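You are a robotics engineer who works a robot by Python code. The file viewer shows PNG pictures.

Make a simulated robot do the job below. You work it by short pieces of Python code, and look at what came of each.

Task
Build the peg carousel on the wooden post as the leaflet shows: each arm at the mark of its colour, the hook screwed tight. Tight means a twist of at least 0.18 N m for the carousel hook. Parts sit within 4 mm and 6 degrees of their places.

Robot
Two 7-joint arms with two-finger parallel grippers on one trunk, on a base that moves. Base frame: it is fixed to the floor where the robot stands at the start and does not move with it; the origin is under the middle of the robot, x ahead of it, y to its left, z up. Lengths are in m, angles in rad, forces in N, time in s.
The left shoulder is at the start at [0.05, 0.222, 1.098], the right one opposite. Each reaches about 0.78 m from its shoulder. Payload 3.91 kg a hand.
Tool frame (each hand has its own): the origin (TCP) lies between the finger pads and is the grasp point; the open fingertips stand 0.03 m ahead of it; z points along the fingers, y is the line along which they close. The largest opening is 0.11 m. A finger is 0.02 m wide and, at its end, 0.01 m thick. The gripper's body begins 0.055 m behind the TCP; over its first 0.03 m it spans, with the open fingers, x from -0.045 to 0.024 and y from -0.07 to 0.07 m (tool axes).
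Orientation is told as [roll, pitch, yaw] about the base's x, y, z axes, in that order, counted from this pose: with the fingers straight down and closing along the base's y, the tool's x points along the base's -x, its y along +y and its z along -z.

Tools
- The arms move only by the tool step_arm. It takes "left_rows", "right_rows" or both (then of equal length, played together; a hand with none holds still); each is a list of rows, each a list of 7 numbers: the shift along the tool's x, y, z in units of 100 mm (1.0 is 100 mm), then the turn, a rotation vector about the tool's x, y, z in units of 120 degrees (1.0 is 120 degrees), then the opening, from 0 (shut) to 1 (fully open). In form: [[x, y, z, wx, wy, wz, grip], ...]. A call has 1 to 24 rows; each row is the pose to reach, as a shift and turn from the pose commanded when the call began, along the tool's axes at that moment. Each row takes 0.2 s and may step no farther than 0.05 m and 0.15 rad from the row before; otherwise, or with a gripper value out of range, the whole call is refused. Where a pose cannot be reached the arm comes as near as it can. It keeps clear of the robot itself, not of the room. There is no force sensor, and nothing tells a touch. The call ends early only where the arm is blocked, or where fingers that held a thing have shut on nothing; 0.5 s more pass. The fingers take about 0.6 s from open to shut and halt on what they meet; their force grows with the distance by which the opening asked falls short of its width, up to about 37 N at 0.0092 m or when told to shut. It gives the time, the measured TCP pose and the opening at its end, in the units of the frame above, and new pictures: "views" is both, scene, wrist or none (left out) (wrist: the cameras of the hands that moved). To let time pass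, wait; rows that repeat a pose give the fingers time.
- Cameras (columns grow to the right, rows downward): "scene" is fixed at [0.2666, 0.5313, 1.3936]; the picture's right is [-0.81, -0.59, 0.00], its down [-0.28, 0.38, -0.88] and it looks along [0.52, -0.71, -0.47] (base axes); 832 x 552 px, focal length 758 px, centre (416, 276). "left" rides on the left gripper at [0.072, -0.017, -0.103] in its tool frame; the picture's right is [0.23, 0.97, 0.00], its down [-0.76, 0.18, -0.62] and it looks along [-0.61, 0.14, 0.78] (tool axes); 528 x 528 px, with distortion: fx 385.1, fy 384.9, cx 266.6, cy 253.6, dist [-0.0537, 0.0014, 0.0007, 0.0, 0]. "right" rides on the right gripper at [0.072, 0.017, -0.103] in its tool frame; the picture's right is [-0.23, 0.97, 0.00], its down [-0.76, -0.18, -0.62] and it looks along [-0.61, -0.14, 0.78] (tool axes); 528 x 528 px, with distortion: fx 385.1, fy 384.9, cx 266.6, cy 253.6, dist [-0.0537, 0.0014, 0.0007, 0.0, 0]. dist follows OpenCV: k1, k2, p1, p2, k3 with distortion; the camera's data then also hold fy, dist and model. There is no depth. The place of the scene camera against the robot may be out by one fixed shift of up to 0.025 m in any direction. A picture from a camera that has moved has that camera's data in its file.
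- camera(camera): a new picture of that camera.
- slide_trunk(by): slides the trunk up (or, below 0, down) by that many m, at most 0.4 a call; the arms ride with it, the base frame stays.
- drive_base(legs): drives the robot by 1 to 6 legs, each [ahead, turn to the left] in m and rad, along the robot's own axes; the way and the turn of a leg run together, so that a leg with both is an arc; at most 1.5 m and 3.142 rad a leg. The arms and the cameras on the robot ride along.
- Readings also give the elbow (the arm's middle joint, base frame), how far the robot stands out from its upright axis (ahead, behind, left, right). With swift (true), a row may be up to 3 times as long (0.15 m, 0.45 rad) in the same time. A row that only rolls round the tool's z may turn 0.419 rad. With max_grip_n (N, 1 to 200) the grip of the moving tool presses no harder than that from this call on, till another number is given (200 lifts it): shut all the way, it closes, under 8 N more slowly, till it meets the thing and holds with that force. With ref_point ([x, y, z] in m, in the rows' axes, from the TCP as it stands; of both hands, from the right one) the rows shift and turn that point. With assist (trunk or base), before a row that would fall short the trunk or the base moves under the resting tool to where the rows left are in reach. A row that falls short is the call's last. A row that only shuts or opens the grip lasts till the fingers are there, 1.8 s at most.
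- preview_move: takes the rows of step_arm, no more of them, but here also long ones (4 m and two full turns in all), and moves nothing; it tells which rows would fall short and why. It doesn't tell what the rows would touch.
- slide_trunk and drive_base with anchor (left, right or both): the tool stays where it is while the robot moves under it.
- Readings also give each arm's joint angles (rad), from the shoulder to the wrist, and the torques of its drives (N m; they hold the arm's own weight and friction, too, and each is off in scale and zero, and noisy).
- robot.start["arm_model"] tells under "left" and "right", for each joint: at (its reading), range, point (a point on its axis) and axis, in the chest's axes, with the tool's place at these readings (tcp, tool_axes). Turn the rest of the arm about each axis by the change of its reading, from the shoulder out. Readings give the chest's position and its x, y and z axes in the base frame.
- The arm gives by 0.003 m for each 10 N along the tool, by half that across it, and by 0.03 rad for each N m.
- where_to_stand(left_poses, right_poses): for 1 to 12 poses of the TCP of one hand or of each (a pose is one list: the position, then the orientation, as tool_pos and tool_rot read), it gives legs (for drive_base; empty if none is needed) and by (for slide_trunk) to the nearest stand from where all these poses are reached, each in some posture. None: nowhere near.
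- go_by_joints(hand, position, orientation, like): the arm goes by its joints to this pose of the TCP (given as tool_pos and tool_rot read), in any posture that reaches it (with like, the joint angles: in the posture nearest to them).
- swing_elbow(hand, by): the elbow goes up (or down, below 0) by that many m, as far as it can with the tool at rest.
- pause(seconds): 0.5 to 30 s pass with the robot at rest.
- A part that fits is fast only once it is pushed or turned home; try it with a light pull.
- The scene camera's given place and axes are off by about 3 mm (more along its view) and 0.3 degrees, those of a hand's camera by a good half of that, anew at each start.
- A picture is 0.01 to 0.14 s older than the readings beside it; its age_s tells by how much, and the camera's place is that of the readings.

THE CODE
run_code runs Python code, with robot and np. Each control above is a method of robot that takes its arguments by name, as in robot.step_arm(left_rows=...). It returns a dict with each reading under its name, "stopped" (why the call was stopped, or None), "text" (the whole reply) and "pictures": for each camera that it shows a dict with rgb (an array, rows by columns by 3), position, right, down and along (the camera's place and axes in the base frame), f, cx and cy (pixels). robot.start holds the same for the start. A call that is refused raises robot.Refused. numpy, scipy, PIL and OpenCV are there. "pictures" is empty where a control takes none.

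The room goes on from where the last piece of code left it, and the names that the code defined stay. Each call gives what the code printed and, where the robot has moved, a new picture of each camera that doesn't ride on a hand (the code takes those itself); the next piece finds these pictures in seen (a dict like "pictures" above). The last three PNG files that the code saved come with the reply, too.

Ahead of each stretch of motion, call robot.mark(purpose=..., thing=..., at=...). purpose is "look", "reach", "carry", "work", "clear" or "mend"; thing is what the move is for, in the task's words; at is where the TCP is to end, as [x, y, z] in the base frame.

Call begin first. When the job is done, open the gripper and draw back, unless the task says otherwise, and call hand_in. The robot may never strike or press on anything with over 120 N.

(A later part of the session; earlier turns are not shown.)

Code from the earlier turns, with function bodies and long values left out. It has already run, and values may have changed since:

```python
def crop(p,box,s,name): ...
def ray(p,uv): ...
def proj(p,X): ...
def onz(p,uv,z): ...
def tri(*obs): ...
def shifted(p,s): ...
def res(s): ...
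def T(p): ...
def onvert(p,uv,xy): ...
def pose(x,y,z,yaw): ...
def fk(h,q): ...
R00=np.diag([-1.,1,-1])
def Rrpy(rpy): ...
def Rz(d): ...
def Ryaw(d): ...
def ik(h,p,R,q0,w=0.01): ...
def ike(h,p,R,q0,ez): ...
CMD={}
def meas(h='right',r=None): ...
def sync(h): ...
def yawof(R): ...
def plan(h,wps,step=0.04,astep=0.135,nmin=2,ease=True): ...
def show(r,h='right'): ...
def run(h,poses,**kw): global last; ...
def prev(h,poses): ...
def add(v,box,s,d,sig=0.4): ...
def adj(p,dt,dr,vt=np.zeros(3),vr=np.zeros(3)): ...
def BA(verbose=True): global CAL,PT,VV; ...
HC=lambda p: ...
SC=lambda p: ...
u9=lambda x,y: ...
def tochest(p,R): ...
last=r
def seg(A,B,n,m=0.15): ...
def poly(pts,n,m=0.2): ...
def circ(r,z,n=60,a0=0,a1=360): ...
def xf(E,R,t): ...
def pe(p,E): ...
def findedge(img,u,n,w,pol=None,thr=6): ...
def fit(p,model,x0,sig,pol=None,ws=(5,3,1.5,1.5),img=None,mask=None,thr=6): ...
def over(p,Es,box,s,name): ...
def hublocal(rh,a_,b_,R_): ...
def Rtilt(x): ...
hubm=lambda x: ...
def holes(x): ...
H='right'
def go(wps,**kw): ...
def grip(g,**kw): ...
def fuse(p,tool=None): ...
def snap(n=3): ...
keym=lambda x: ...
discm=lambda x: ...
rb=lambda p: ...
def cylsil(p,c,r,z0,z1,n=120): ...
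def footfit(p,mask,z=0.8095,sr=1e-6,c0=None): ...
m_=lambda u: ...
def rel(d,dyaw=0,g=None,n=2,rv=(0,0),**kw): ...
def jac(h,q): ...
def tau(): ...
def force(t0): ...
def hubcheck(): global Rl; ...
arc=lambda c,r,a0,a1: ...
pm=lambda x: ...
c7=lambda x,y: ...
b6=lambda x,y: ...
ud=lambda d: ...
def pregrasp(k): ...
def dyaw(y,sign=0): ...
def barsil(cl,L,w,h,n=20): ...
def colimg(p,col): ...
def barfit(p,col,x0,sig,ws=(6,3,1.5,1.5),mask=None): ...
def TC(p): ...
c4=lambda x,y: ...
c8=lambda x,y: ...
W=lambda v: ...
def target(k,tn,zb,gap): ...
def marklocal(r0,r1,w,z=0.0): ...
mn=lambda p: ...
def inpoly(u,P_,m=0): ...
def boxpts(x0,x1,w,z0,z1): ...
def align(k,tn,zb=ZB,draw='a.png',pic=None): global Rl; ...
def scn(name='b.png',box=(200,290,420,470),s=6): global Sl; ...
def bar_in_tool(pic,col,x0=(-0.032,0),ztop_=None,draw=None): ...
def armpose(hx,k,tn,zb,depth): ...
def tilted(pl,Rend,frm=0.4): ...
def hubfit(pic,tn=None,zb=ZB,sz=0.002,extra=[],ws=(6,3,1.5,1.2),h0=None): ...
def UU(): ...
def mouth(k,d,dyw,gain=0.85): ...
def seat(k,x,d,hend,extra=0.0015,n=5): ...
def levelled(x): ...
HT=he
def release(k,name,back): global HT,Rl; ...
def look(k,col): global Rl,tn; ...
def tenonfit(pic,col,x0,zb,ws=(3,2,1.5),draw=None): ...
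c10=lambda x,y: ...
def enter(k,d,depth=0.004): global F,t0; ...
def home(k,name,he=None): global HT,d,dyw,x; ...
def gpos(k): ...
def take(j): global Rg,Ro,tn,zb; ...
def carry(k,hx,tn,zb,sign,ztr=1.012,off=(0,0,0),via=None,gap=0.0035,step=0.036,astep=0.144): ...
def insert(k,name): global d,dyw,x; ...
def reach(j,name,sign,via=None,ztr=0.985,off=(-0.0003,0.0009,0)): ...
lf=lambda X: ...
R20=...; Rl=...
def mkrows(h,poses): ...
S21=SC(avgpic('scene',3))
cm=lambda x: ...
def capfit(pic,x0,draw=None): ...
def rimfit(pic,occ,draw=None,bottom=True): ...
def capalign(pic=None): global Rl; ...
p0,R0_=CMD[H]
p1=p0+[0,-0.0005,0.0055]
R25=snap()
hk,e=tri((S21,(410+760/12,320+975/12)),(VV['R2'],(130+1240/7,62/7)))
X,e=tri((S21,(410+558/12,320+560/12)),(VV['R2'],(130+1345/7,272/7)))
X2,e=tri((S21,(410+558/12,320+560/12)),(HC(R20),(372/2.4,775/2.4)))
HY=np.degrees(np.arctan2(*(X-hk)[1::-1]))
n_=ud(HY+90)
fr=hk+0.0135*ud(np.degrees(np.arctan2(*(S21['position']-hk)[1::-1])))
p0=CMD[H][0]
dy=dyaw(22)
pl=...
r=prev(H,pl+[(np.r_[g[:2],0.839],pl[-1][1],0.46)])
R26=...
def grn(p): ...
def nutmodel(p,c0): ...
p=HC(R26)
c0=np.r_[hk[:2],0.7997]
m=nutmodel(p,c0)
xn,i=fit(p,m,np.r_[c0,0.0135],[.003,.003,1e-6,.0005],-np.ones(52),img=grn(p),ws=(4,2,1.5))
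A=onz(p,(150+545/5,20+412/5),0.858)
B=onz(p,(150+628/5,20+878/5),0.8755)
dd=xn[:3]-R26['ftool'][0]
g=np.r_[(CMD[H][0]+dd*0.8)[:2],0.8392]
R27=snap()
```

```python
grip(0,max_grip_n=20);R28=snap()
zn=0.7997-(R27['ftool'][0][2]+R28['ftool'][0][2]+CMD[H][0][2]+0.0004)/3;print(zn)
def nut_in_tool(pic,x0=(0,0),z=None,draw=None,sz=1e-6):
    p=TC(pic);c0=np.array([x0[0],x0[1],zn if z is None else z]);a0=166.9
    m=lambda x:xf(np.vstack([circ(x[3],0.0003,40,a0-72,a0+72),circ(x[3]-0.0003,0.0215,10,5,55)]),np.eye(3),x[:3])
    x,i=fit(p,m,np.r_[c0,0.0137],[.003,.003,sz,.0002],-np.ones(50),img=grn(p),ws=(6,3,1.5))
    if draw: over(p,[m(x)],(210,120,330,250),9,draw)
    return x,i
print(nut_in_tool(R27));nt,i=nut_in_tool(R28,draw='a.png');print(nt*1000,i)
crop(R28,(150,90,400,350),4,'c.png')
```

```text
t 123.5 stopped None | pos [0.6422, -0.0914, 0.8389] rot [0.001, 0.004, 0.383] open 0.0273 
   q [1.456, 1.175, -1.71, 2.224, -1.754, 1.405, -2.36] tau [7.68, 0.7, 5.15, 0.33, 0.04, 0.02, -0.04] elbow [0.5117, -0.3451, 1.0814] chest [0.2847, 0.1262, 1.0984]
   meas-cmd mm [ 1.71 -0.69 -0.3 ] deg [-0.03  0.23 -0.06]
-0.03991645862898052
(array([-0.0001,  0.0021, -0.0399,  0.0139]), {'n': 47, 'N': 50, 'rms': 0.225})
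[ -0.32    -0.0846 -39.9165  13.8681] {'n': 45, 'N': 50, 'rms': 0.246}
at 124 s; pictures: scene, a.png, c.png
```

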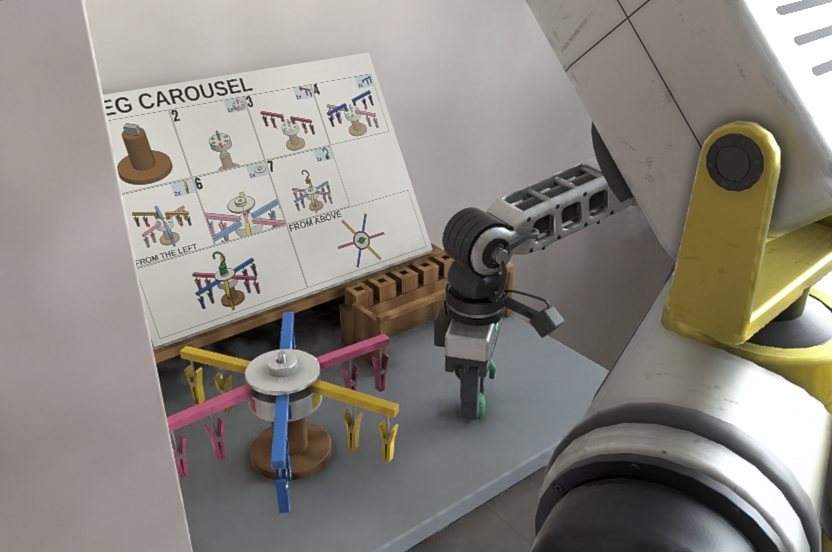

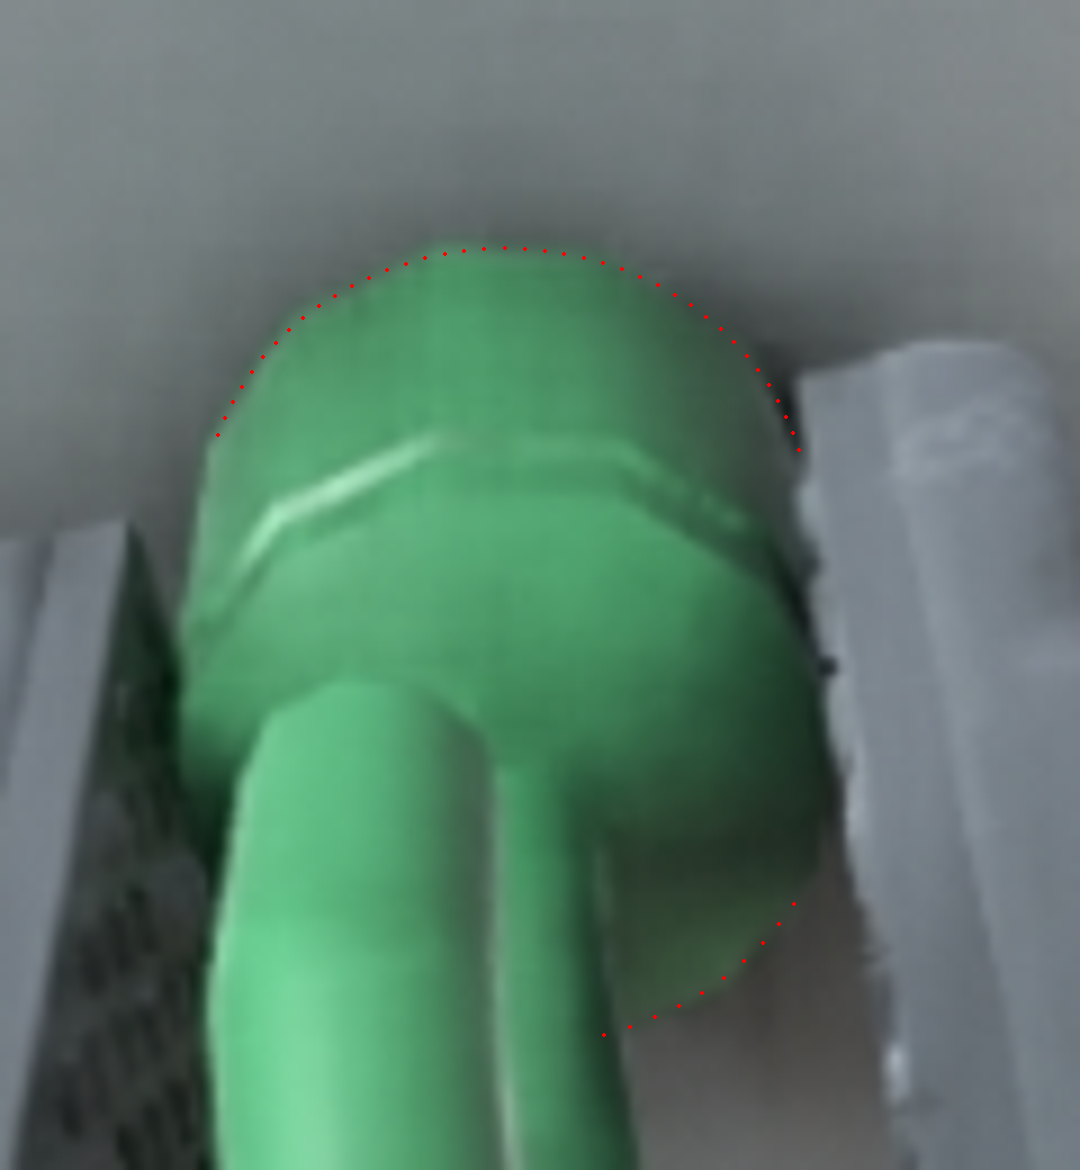

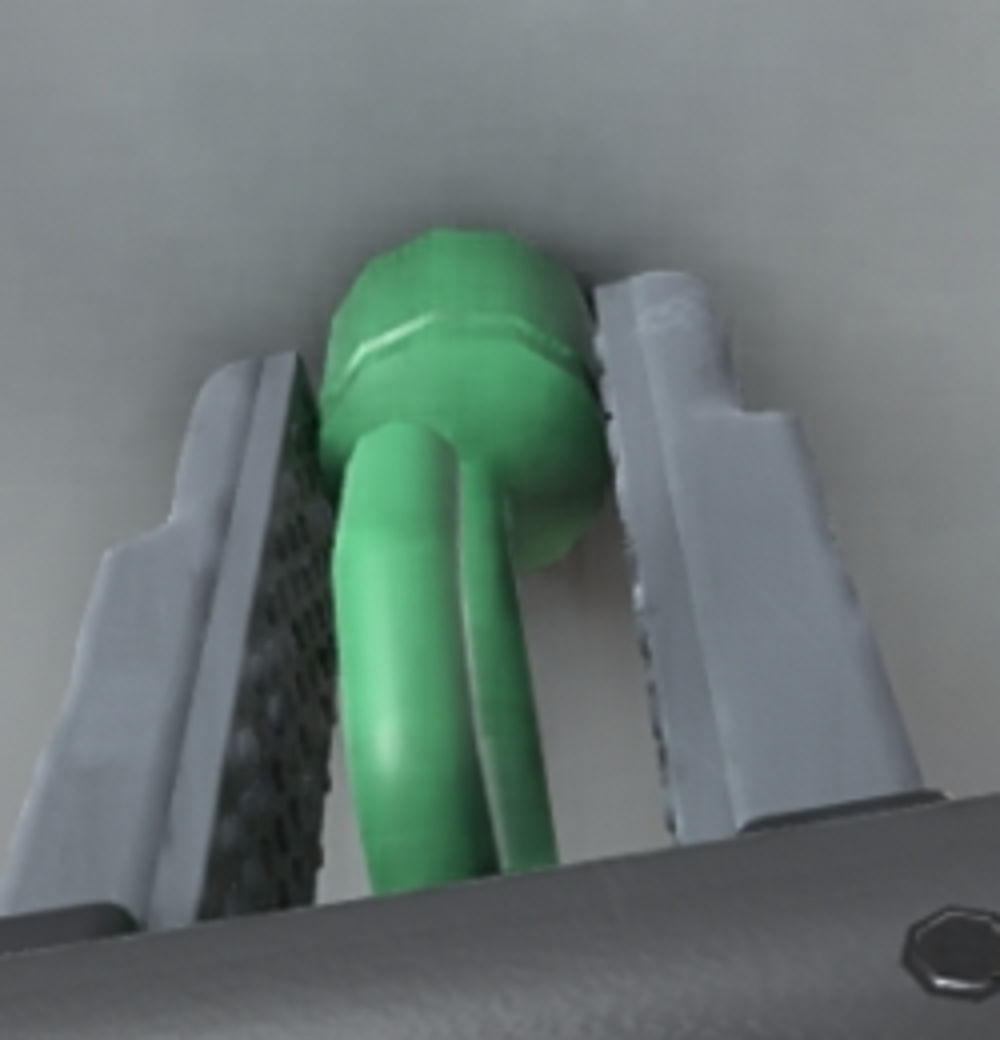

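```python
nut_t=nt[:3].copy()
def capworld(pic,draw=None,sz=0.0004):
    """cap's underside centre and hub's top centre in this picture"""
    p=HC(pic);tp,tR=pic['ftool'];U=tR@R00;op=pic.get('open',0.027)/2
    a0=np.degrees(np.arctan2(*(p['position']-HT[:3])[1::-1]))
    occ=[proj(p,tp+(boxpts(-.0125,.0125,.009,-.031,.05)+[0,sg*(op+.0085),0])@U.T) for sg in (-1,1)]+[proj(p,tp+boxpts(-.026,.026,.014,-.03,.04)@U.T)]
    mask=lambda u:~np.any([inpoly(u,o,3) for o in occ],0)
    m=lambda x:xf(np.vstack([circ(0.039,0.0005,50,a0-55,a0+55),circ(0.039,0.003,15,a0+62,a0+100),circ(0.039,0.003,15,a0-100,a0-62)]),np.eye(3),x[:3])
    xc,i=fit(p,m,np.r_[HT[:2],0.9095],[.004,.004,sz],None,ws=(6,3,1.5),mask=mask,thr=4)
    xh,i2=rimfit(pic,[proj(p,xf(circ(0.039,0,40),np.eye(3),xc)[:,:3])])
    if draw: over(p,[m(xc),xf(circ(0.0389,0,60,a0-60,a0+60),np.eye(3),xh),xf(circ(0.0138,0,40,a0-90,a0+90),np.eye(3),tp+U@nut_t)],(160,30,380,260),5.5,draw)
    return xc,xh,i,i2
R25['open']=0.05;xc,xh,i,i2=capworld(R25);st=onz(HC(R25),(200+66.8,140+78.7),xh[2]+0.0345);print(xc,xh,st,i,i2)
tg=np.array([0.7688,0.0875,0.9335+0.004])-Rz(50)@nut_t+[0,0.001,0];p0=CMD[H][0];dy=dyaw(50)
robot.mark(purpose='carry',thing='carousel hook',at=list(map(float,tg-[0,0,0.006])))
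pl=plan(H,[(p0+[0,0,0.07],0,0),([0.665,-0.057,0.975],dy*0.3,0),(tg+[-0.015,-0.022,0.014],dy*0.95,0),(tg,dy,0)],step=0.032)
r=prev(H,pl+[(tg-[0,0,0.008],Rz(-a_)@pl[-1][1],0) for a_ in np.linspace(0,330,9)])
if 'every row is in reach' in r:
    run(H,pl);R29=snap();nt2,i=nut_in_tool(R29);print(nt2*1000,i)
    xc,xh,i,i2=capworld(R29,'a.png');nb=R29['ftool'][0]+R29['ftool'][1]@R00@nt2[:3];print(xc,xh,i,i2,'nut',nb,(xh-nb)*1000);scn(box=(220,290,350,430),s=9)
```

```text
[0.7699 0.0887 0.9099] [0.7696 0.088  0.8987] [0.7705 0.0876 0.9332] {'n': 56, 'N': 80, 'rms': 0.146} {'n': 65, 'N': 150, 'rms': 0.115}
21 every row is in reach
t 126.3 stopped None | pos [0.7692, 0.0895, 0.9752] rot [0.001, 0.005, 0.875] open 0.0272 
   q [1.689, 0.421, -1.518, 1.491, -1.468, 1.684, -2.84] tau [13.92, 0.7, 6.06, -0.66, -0.11, 0.03, 0.04] elbow [0.641, -0.1672, 1.133] chest [0.2839, 0.1263, 1.0984]
   meas-cmd mm [ 0.26  0.7  -2.22] deg [-0.18  0.23  0.13]
[ -0.4091  -0.144  -39.9165  13.804 ] {'n': 48, 'N': 50, 'rms': 0.208}
[0.7689 0.0883 0.9091] [0.7685 0.0876 0.8986] {'n': 77, 'N': 80, 'rms': 0.117} {'n': 59, 'N': 150, 'rms': 0.158} nut [0.7691 0.0876 0.9361] [ -0.5243  -0.0685 -37.4504]
at 126 s; pictures: scene, a.png, b.png
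```

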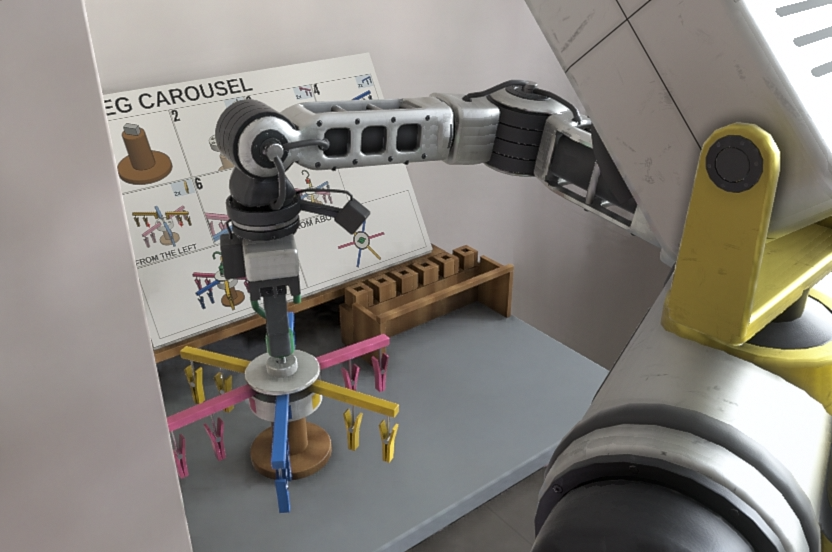

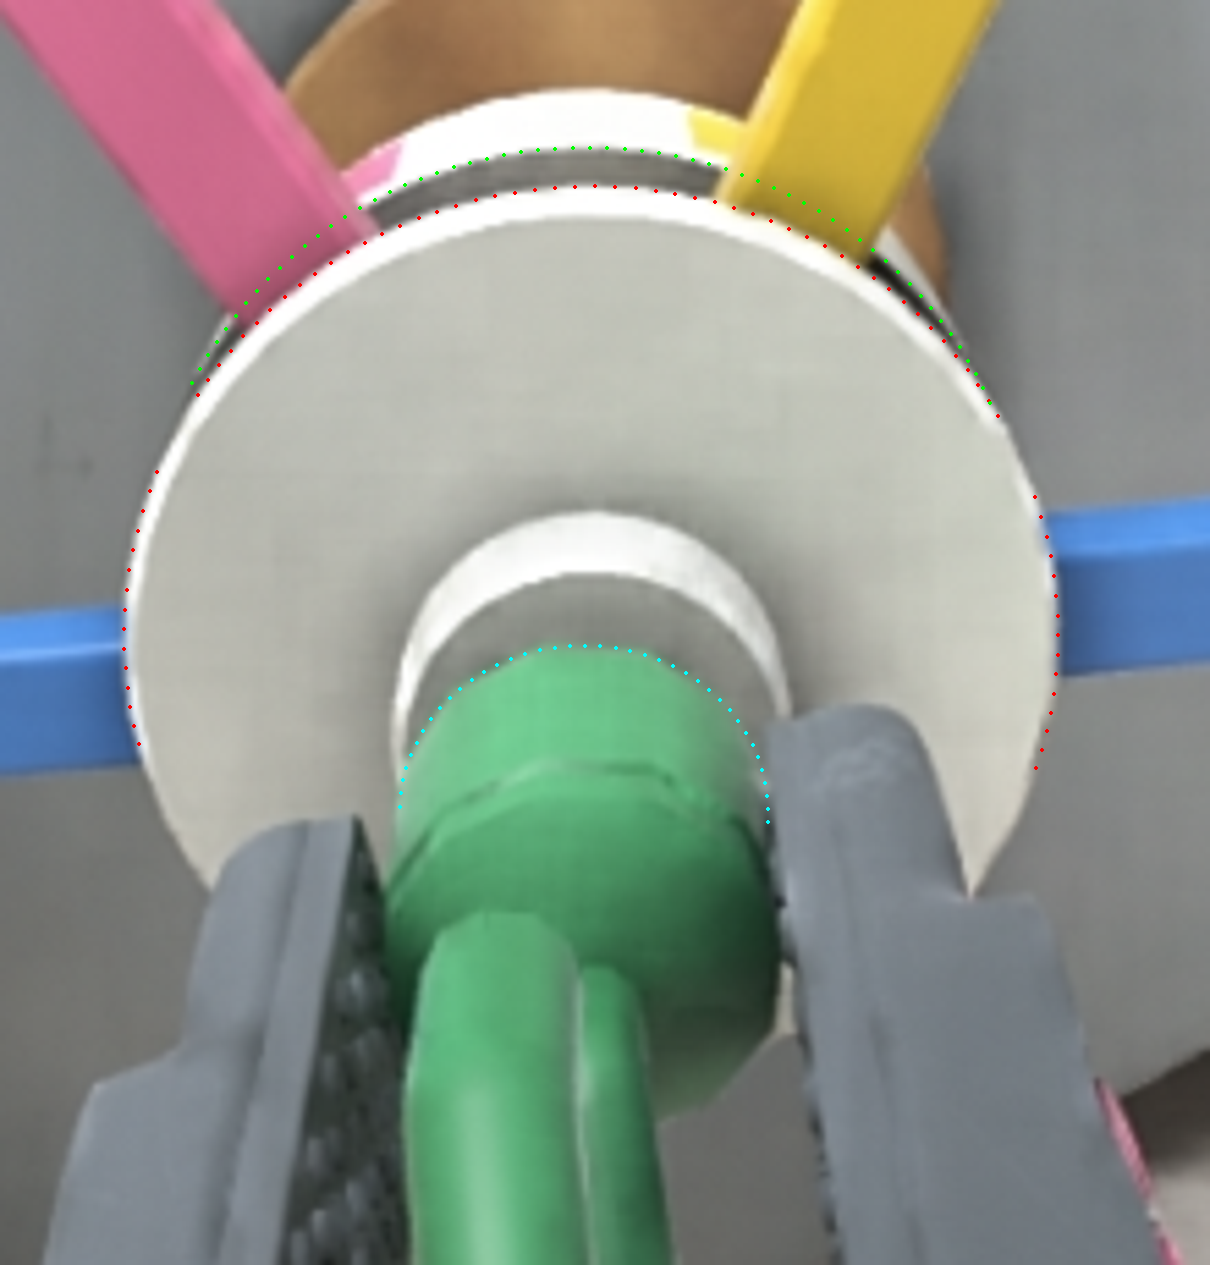

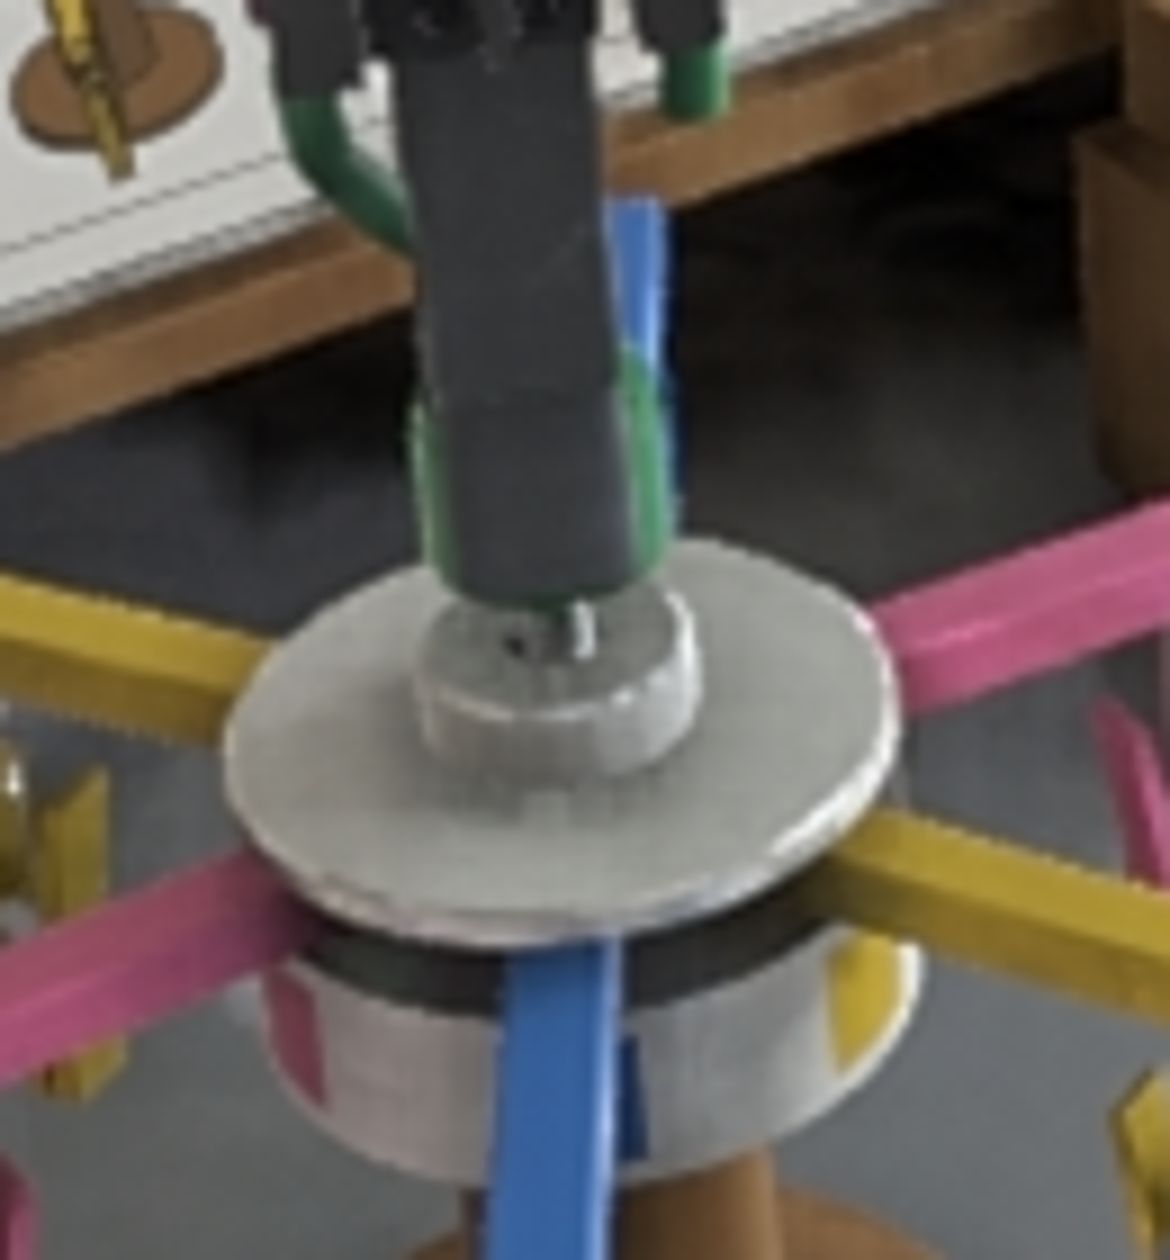

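```python
def hookcheck(sc=True):
    global Rl,nt
    Rl=snap();Rl['open']=last['right_opening'];nt,i=nut_in_tool(Rl,nut_t,nut_t[2]);tp,tR=Rl['ftool']
    xc,xh,i1,i2=capworld(Rl,'a.png');nb=tp+tR@R00@nt[:3]
    print('nut in tool',(nt*1000).round(2),'nut',nb,'cap',xc,'hub',xh,'hub-nut',((xh-nb)*1000).round(2),'tool-cmd',((tp-CMD[H][0])*1000).round(2))
    if sc: scn(box=(200,270,370,430),s=7)
    return xh-nb
t0=tau()
rel([-0.0004,0,-0.0065]);F=force(t0);print(F);d=hookcheck()
```

```text
t 127.1 stopped None | pos [0.7695, 0.0888, 0.9693] rot [0.002, 0.001, 0.873] open 0.0272 
   q [1.679, 0.426, -1.524, 1.504, -1.477, 1.67, -2.834] tau [14.18, 0.8, 6.24, -1.34, 0.08, 0.38, -0.03] elbow [0.6416, -0.171, 1.1272] chest [0.2841, 0.1263, 1.0984]
   meas-cmd mm [ 0.96  0.   -1.62] deg [0.03 0.12 0.02]
[ 1.76 -0.34  1.68 -0.16  0.59  0.06]
nut in tool [ -0.46  -0.04 -39.92  13.78] nut [0.7687 0.0876 0.9303] cap [0.769  0.0881 0.9103] hub [0.769  0.0878 0.8985] hub-nut [  0.25   0.16 -31.79] tool-cmd [ 0.57 -0.83 -0.7 ]
at 127 s; pictures: scene, a.png, b.png
```

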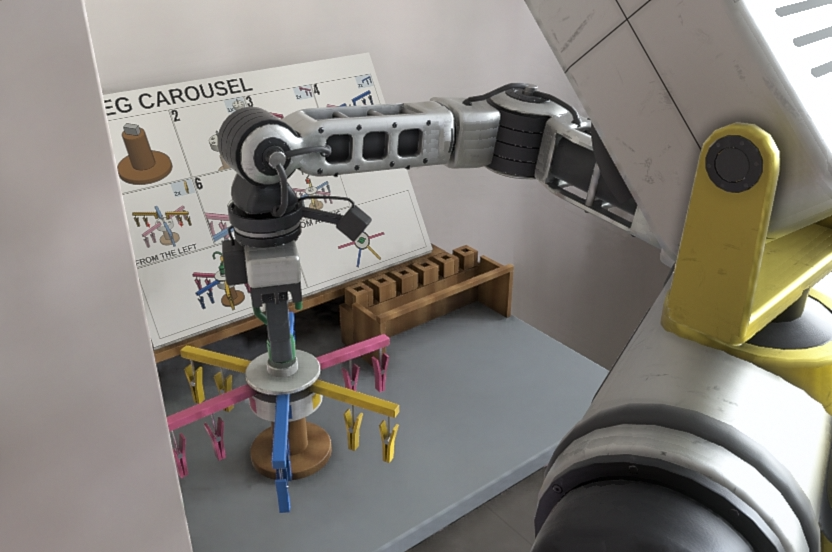

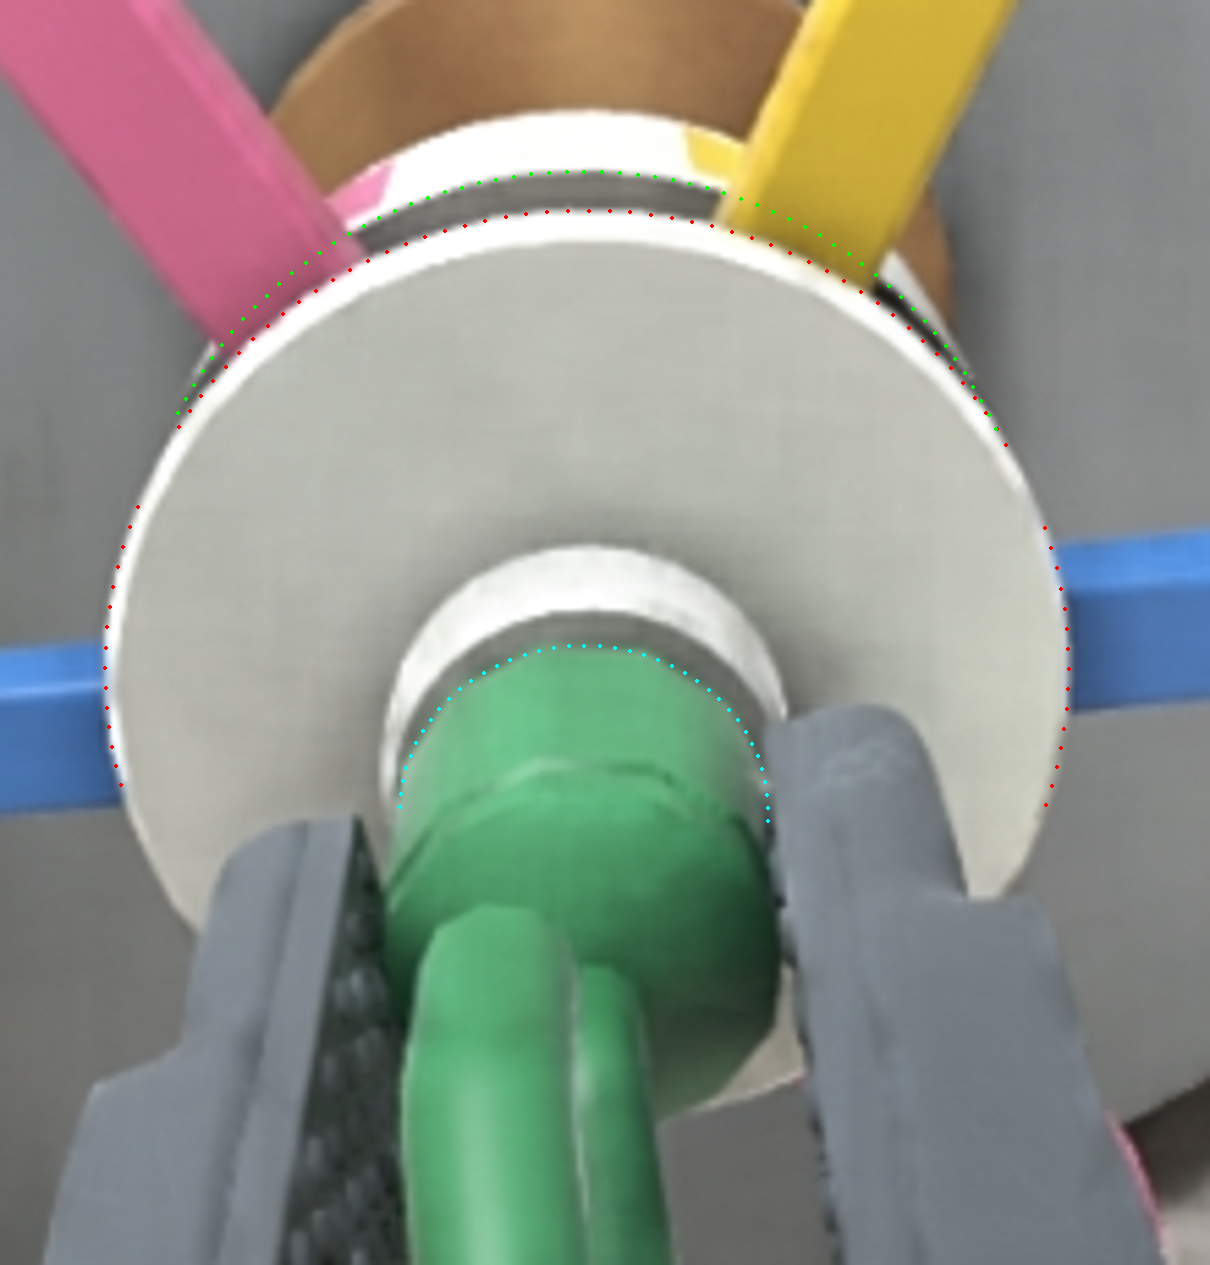

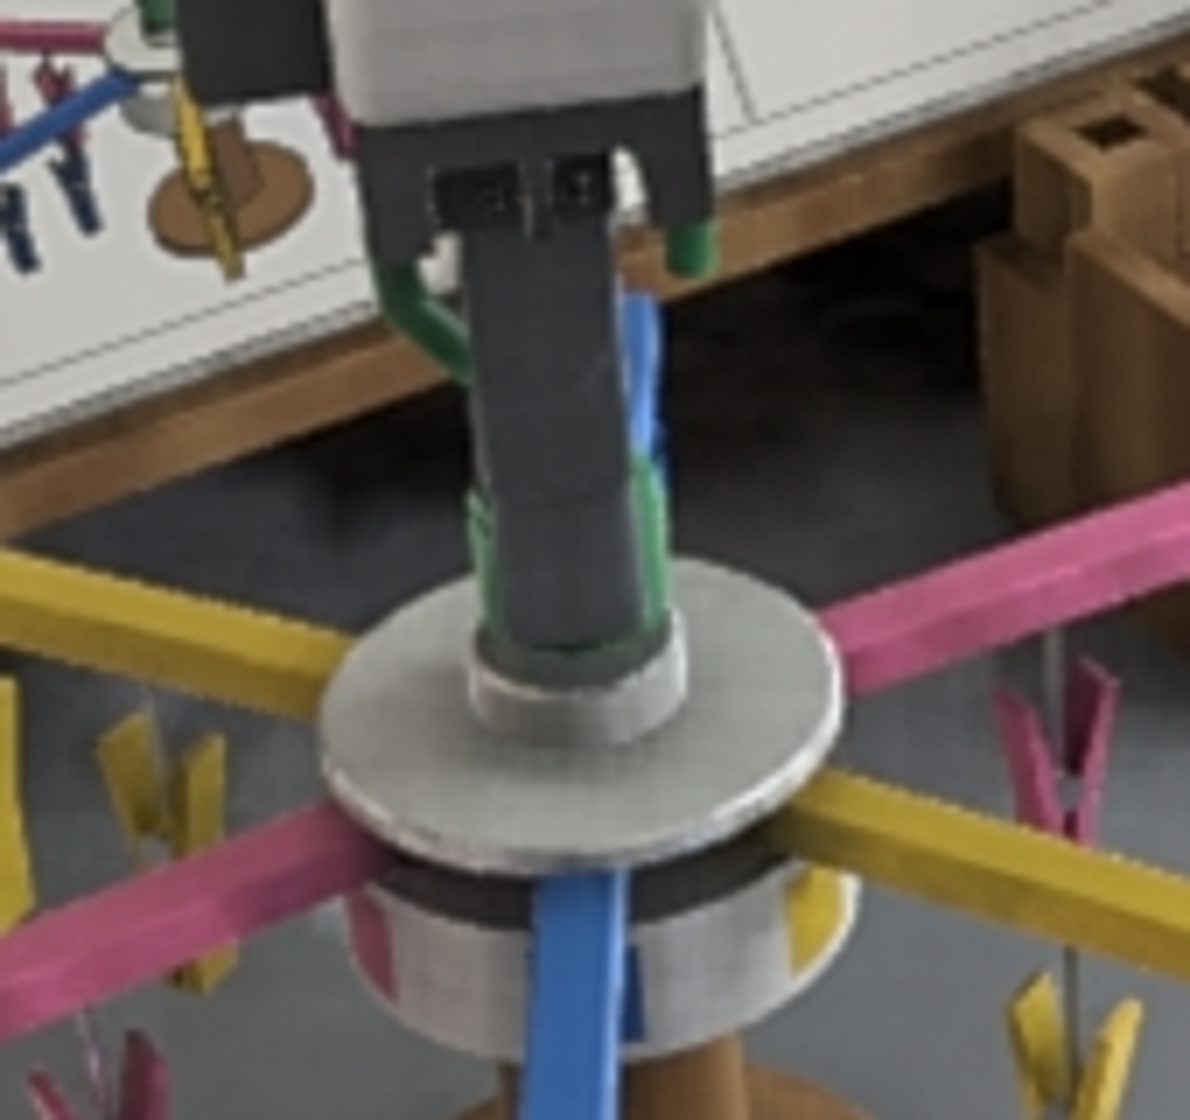

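```python
rel([0,0,-0.003]);F=force(t0);print(F);d=hookcheck()
```

```text
t 127.5 stopped None | pos [0.7696, 0.0889, 0.9693] rot [0.002, 0.003, 0.873] open 0.0272 
   q [1.677, 0.426, -1.524, 1.501, -1.477, 1.67, -2.834] tau [12.37, -0.17, 5.29, -1.13, -0.13, 0.11, -0.01] elbow [0.6462, -0.1677, 1.1305] chest [0.2839, 0.1262, 1.0985]
   meas-cmd mm [1.06 0.1  1.38] deg [-0.06  0.2   0.02]
[ 2.45  1.95 -2.55 -0.39  0.45  0.05]
nut in tool [ -0.51  -0.06 -39.92  13.77] nut [0.7687 0.0876 0.9303] cap [0.769  0.0881 0.9103] hub [0.7689 0.0877 0.8986] hub-nut [  0.22   0.14 -31.65] tool-cmd [ 0.63 -0.79  2.25]
at 128 s; pictures: scene, a.png, b.png
```

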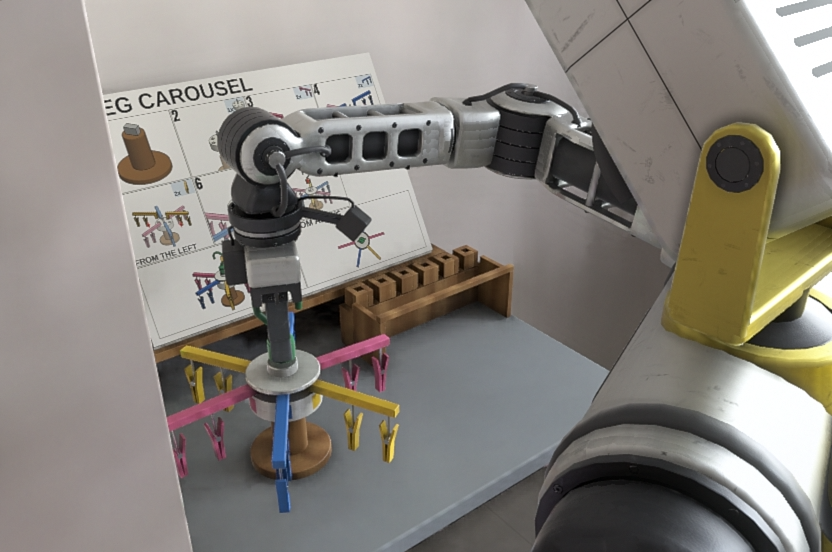

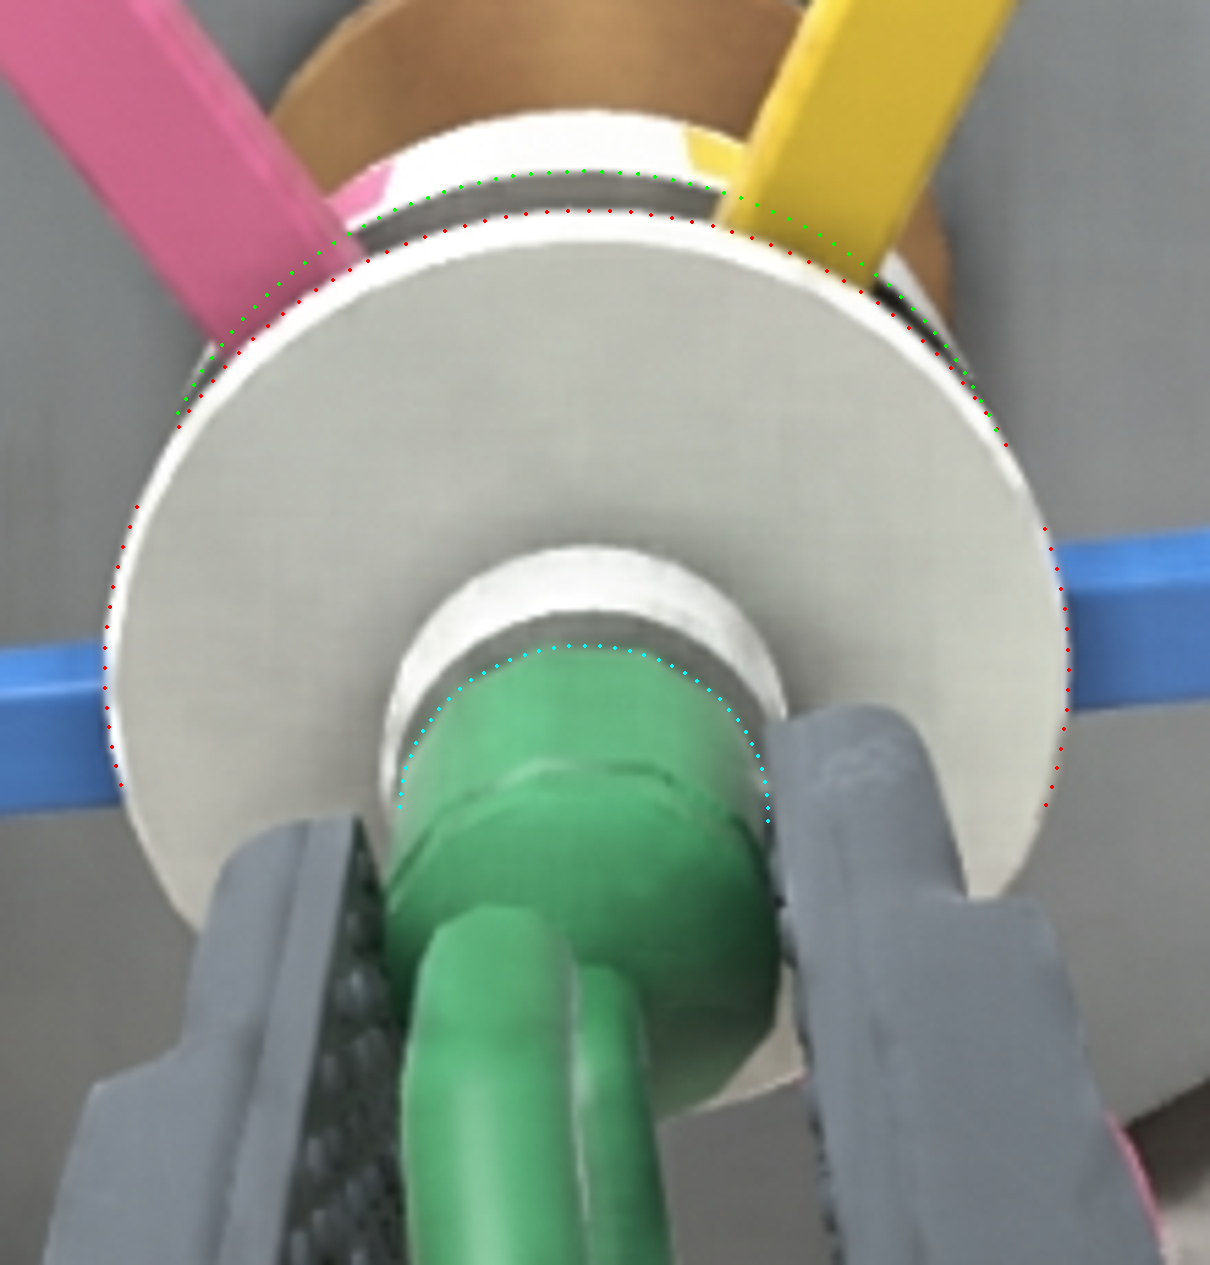

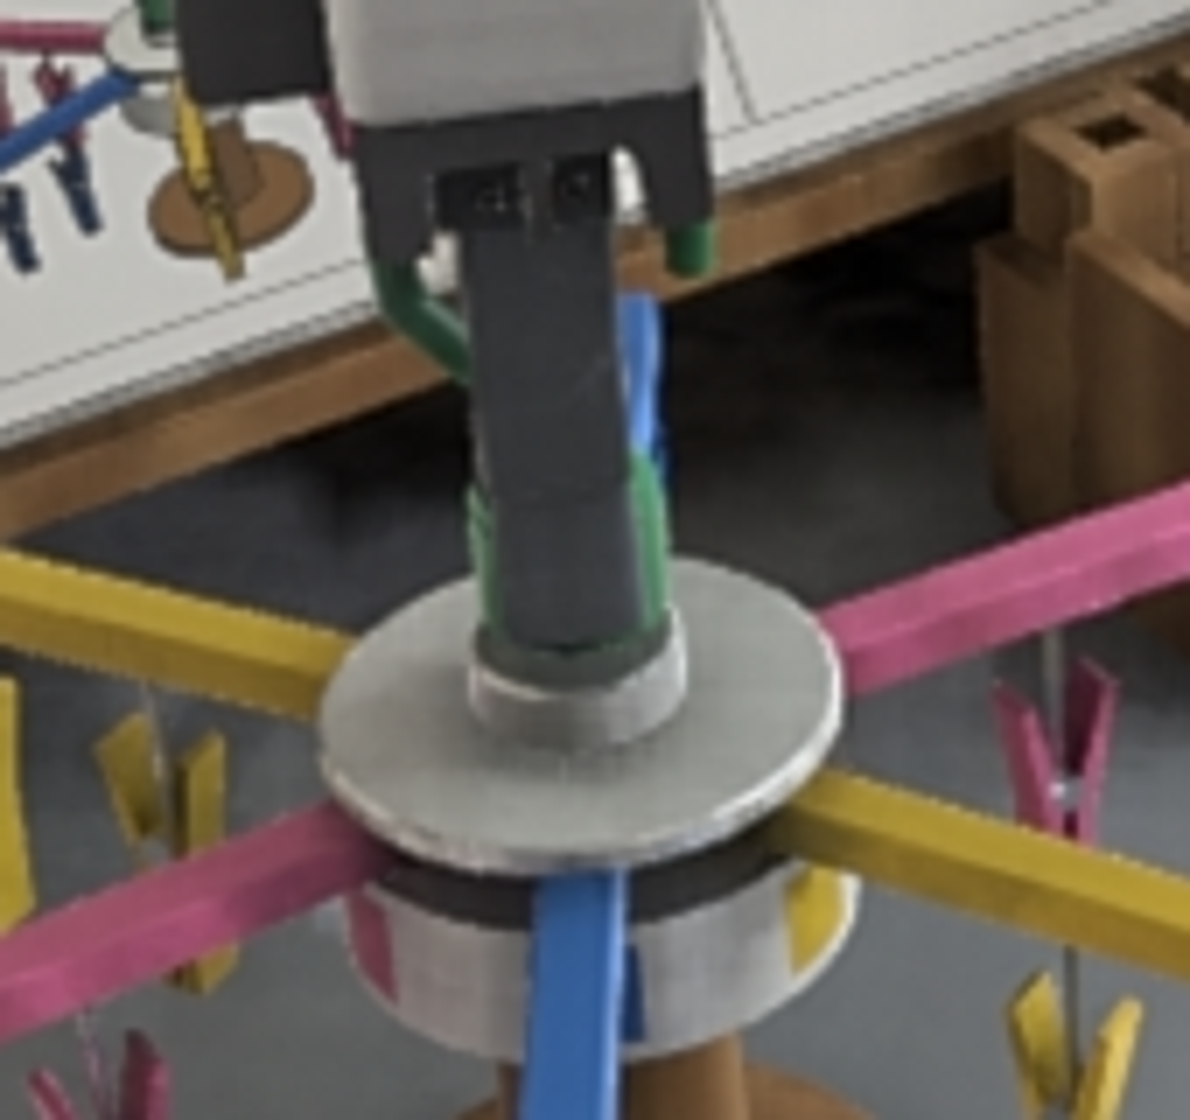

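```python
TURN=0
def screw(deg,dz,n,**kw):
    global TURN,F
    p0,R0_=CMD[H];c_=p0+R0_@R00@np.r_[nut_t[:2],0]
    w=np.ones(n)
    if n>3: w[0]=w[-1]=0.6
    ts=np.cumsum(w)/w.sum()
    pl=[(c_+Rz(-deg*t)@(p0-c_)+[0,0,dz*t],Rz(-deg*t)@R0_,0) for t in ts]
    r=run(H,pl,**kw);TURN+=deg;F=force(t0);print('turned',TURN,'force',F,'tau7',tau()[6]);return r
nut_t=np.array([-0.0004,-0.0001,zn])
robot.mark(purpose='work',thing='carousel hook, screwed onto the stud',at=list(map(float,CMD[H][0]-[0,0,0.004])))
try: screw(165,-0.0012,10)
except robot.Refused as e: print(e)
d=hookcheck()
```

```text
t 130.2 stopped None | pos [0.7689, 0.0874, 0.9683] rot [0.002, -0.003, -2.015] open 0.0272 
   q [1.77, 0.429, -1.655, 1.511, -1.393, 1.581, 0.044] tau [12.28, 0.45, 4.72, -0.94, -0.1, -0.12, 0.07] elbow [0.6366, -0.1697, 1.1519] chest [0.2836, 0.1262, 1.0982]
   meas-cmd mm [ 0.62 -0.62  1.58] deg [-0.2  -0.03 -0.45]
turned 165 force [ 1.84  0.91 -4.28 -0.05  0.26 -0.03] tau7 0.07
nut in tool [ -0.26  -0.05 -39.92  13.88] nut [0.7691 0.0868 0.9289] cap [0.7693 0.0875 0.9095] hub [0.7688 0.0866 0.8969] hub-nut [ -0.29  -0.18 -32.09] tool-cmd [ 0.67 -1.42  2.15]
at 130 s; pictures: scene, a.png, b.png
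```

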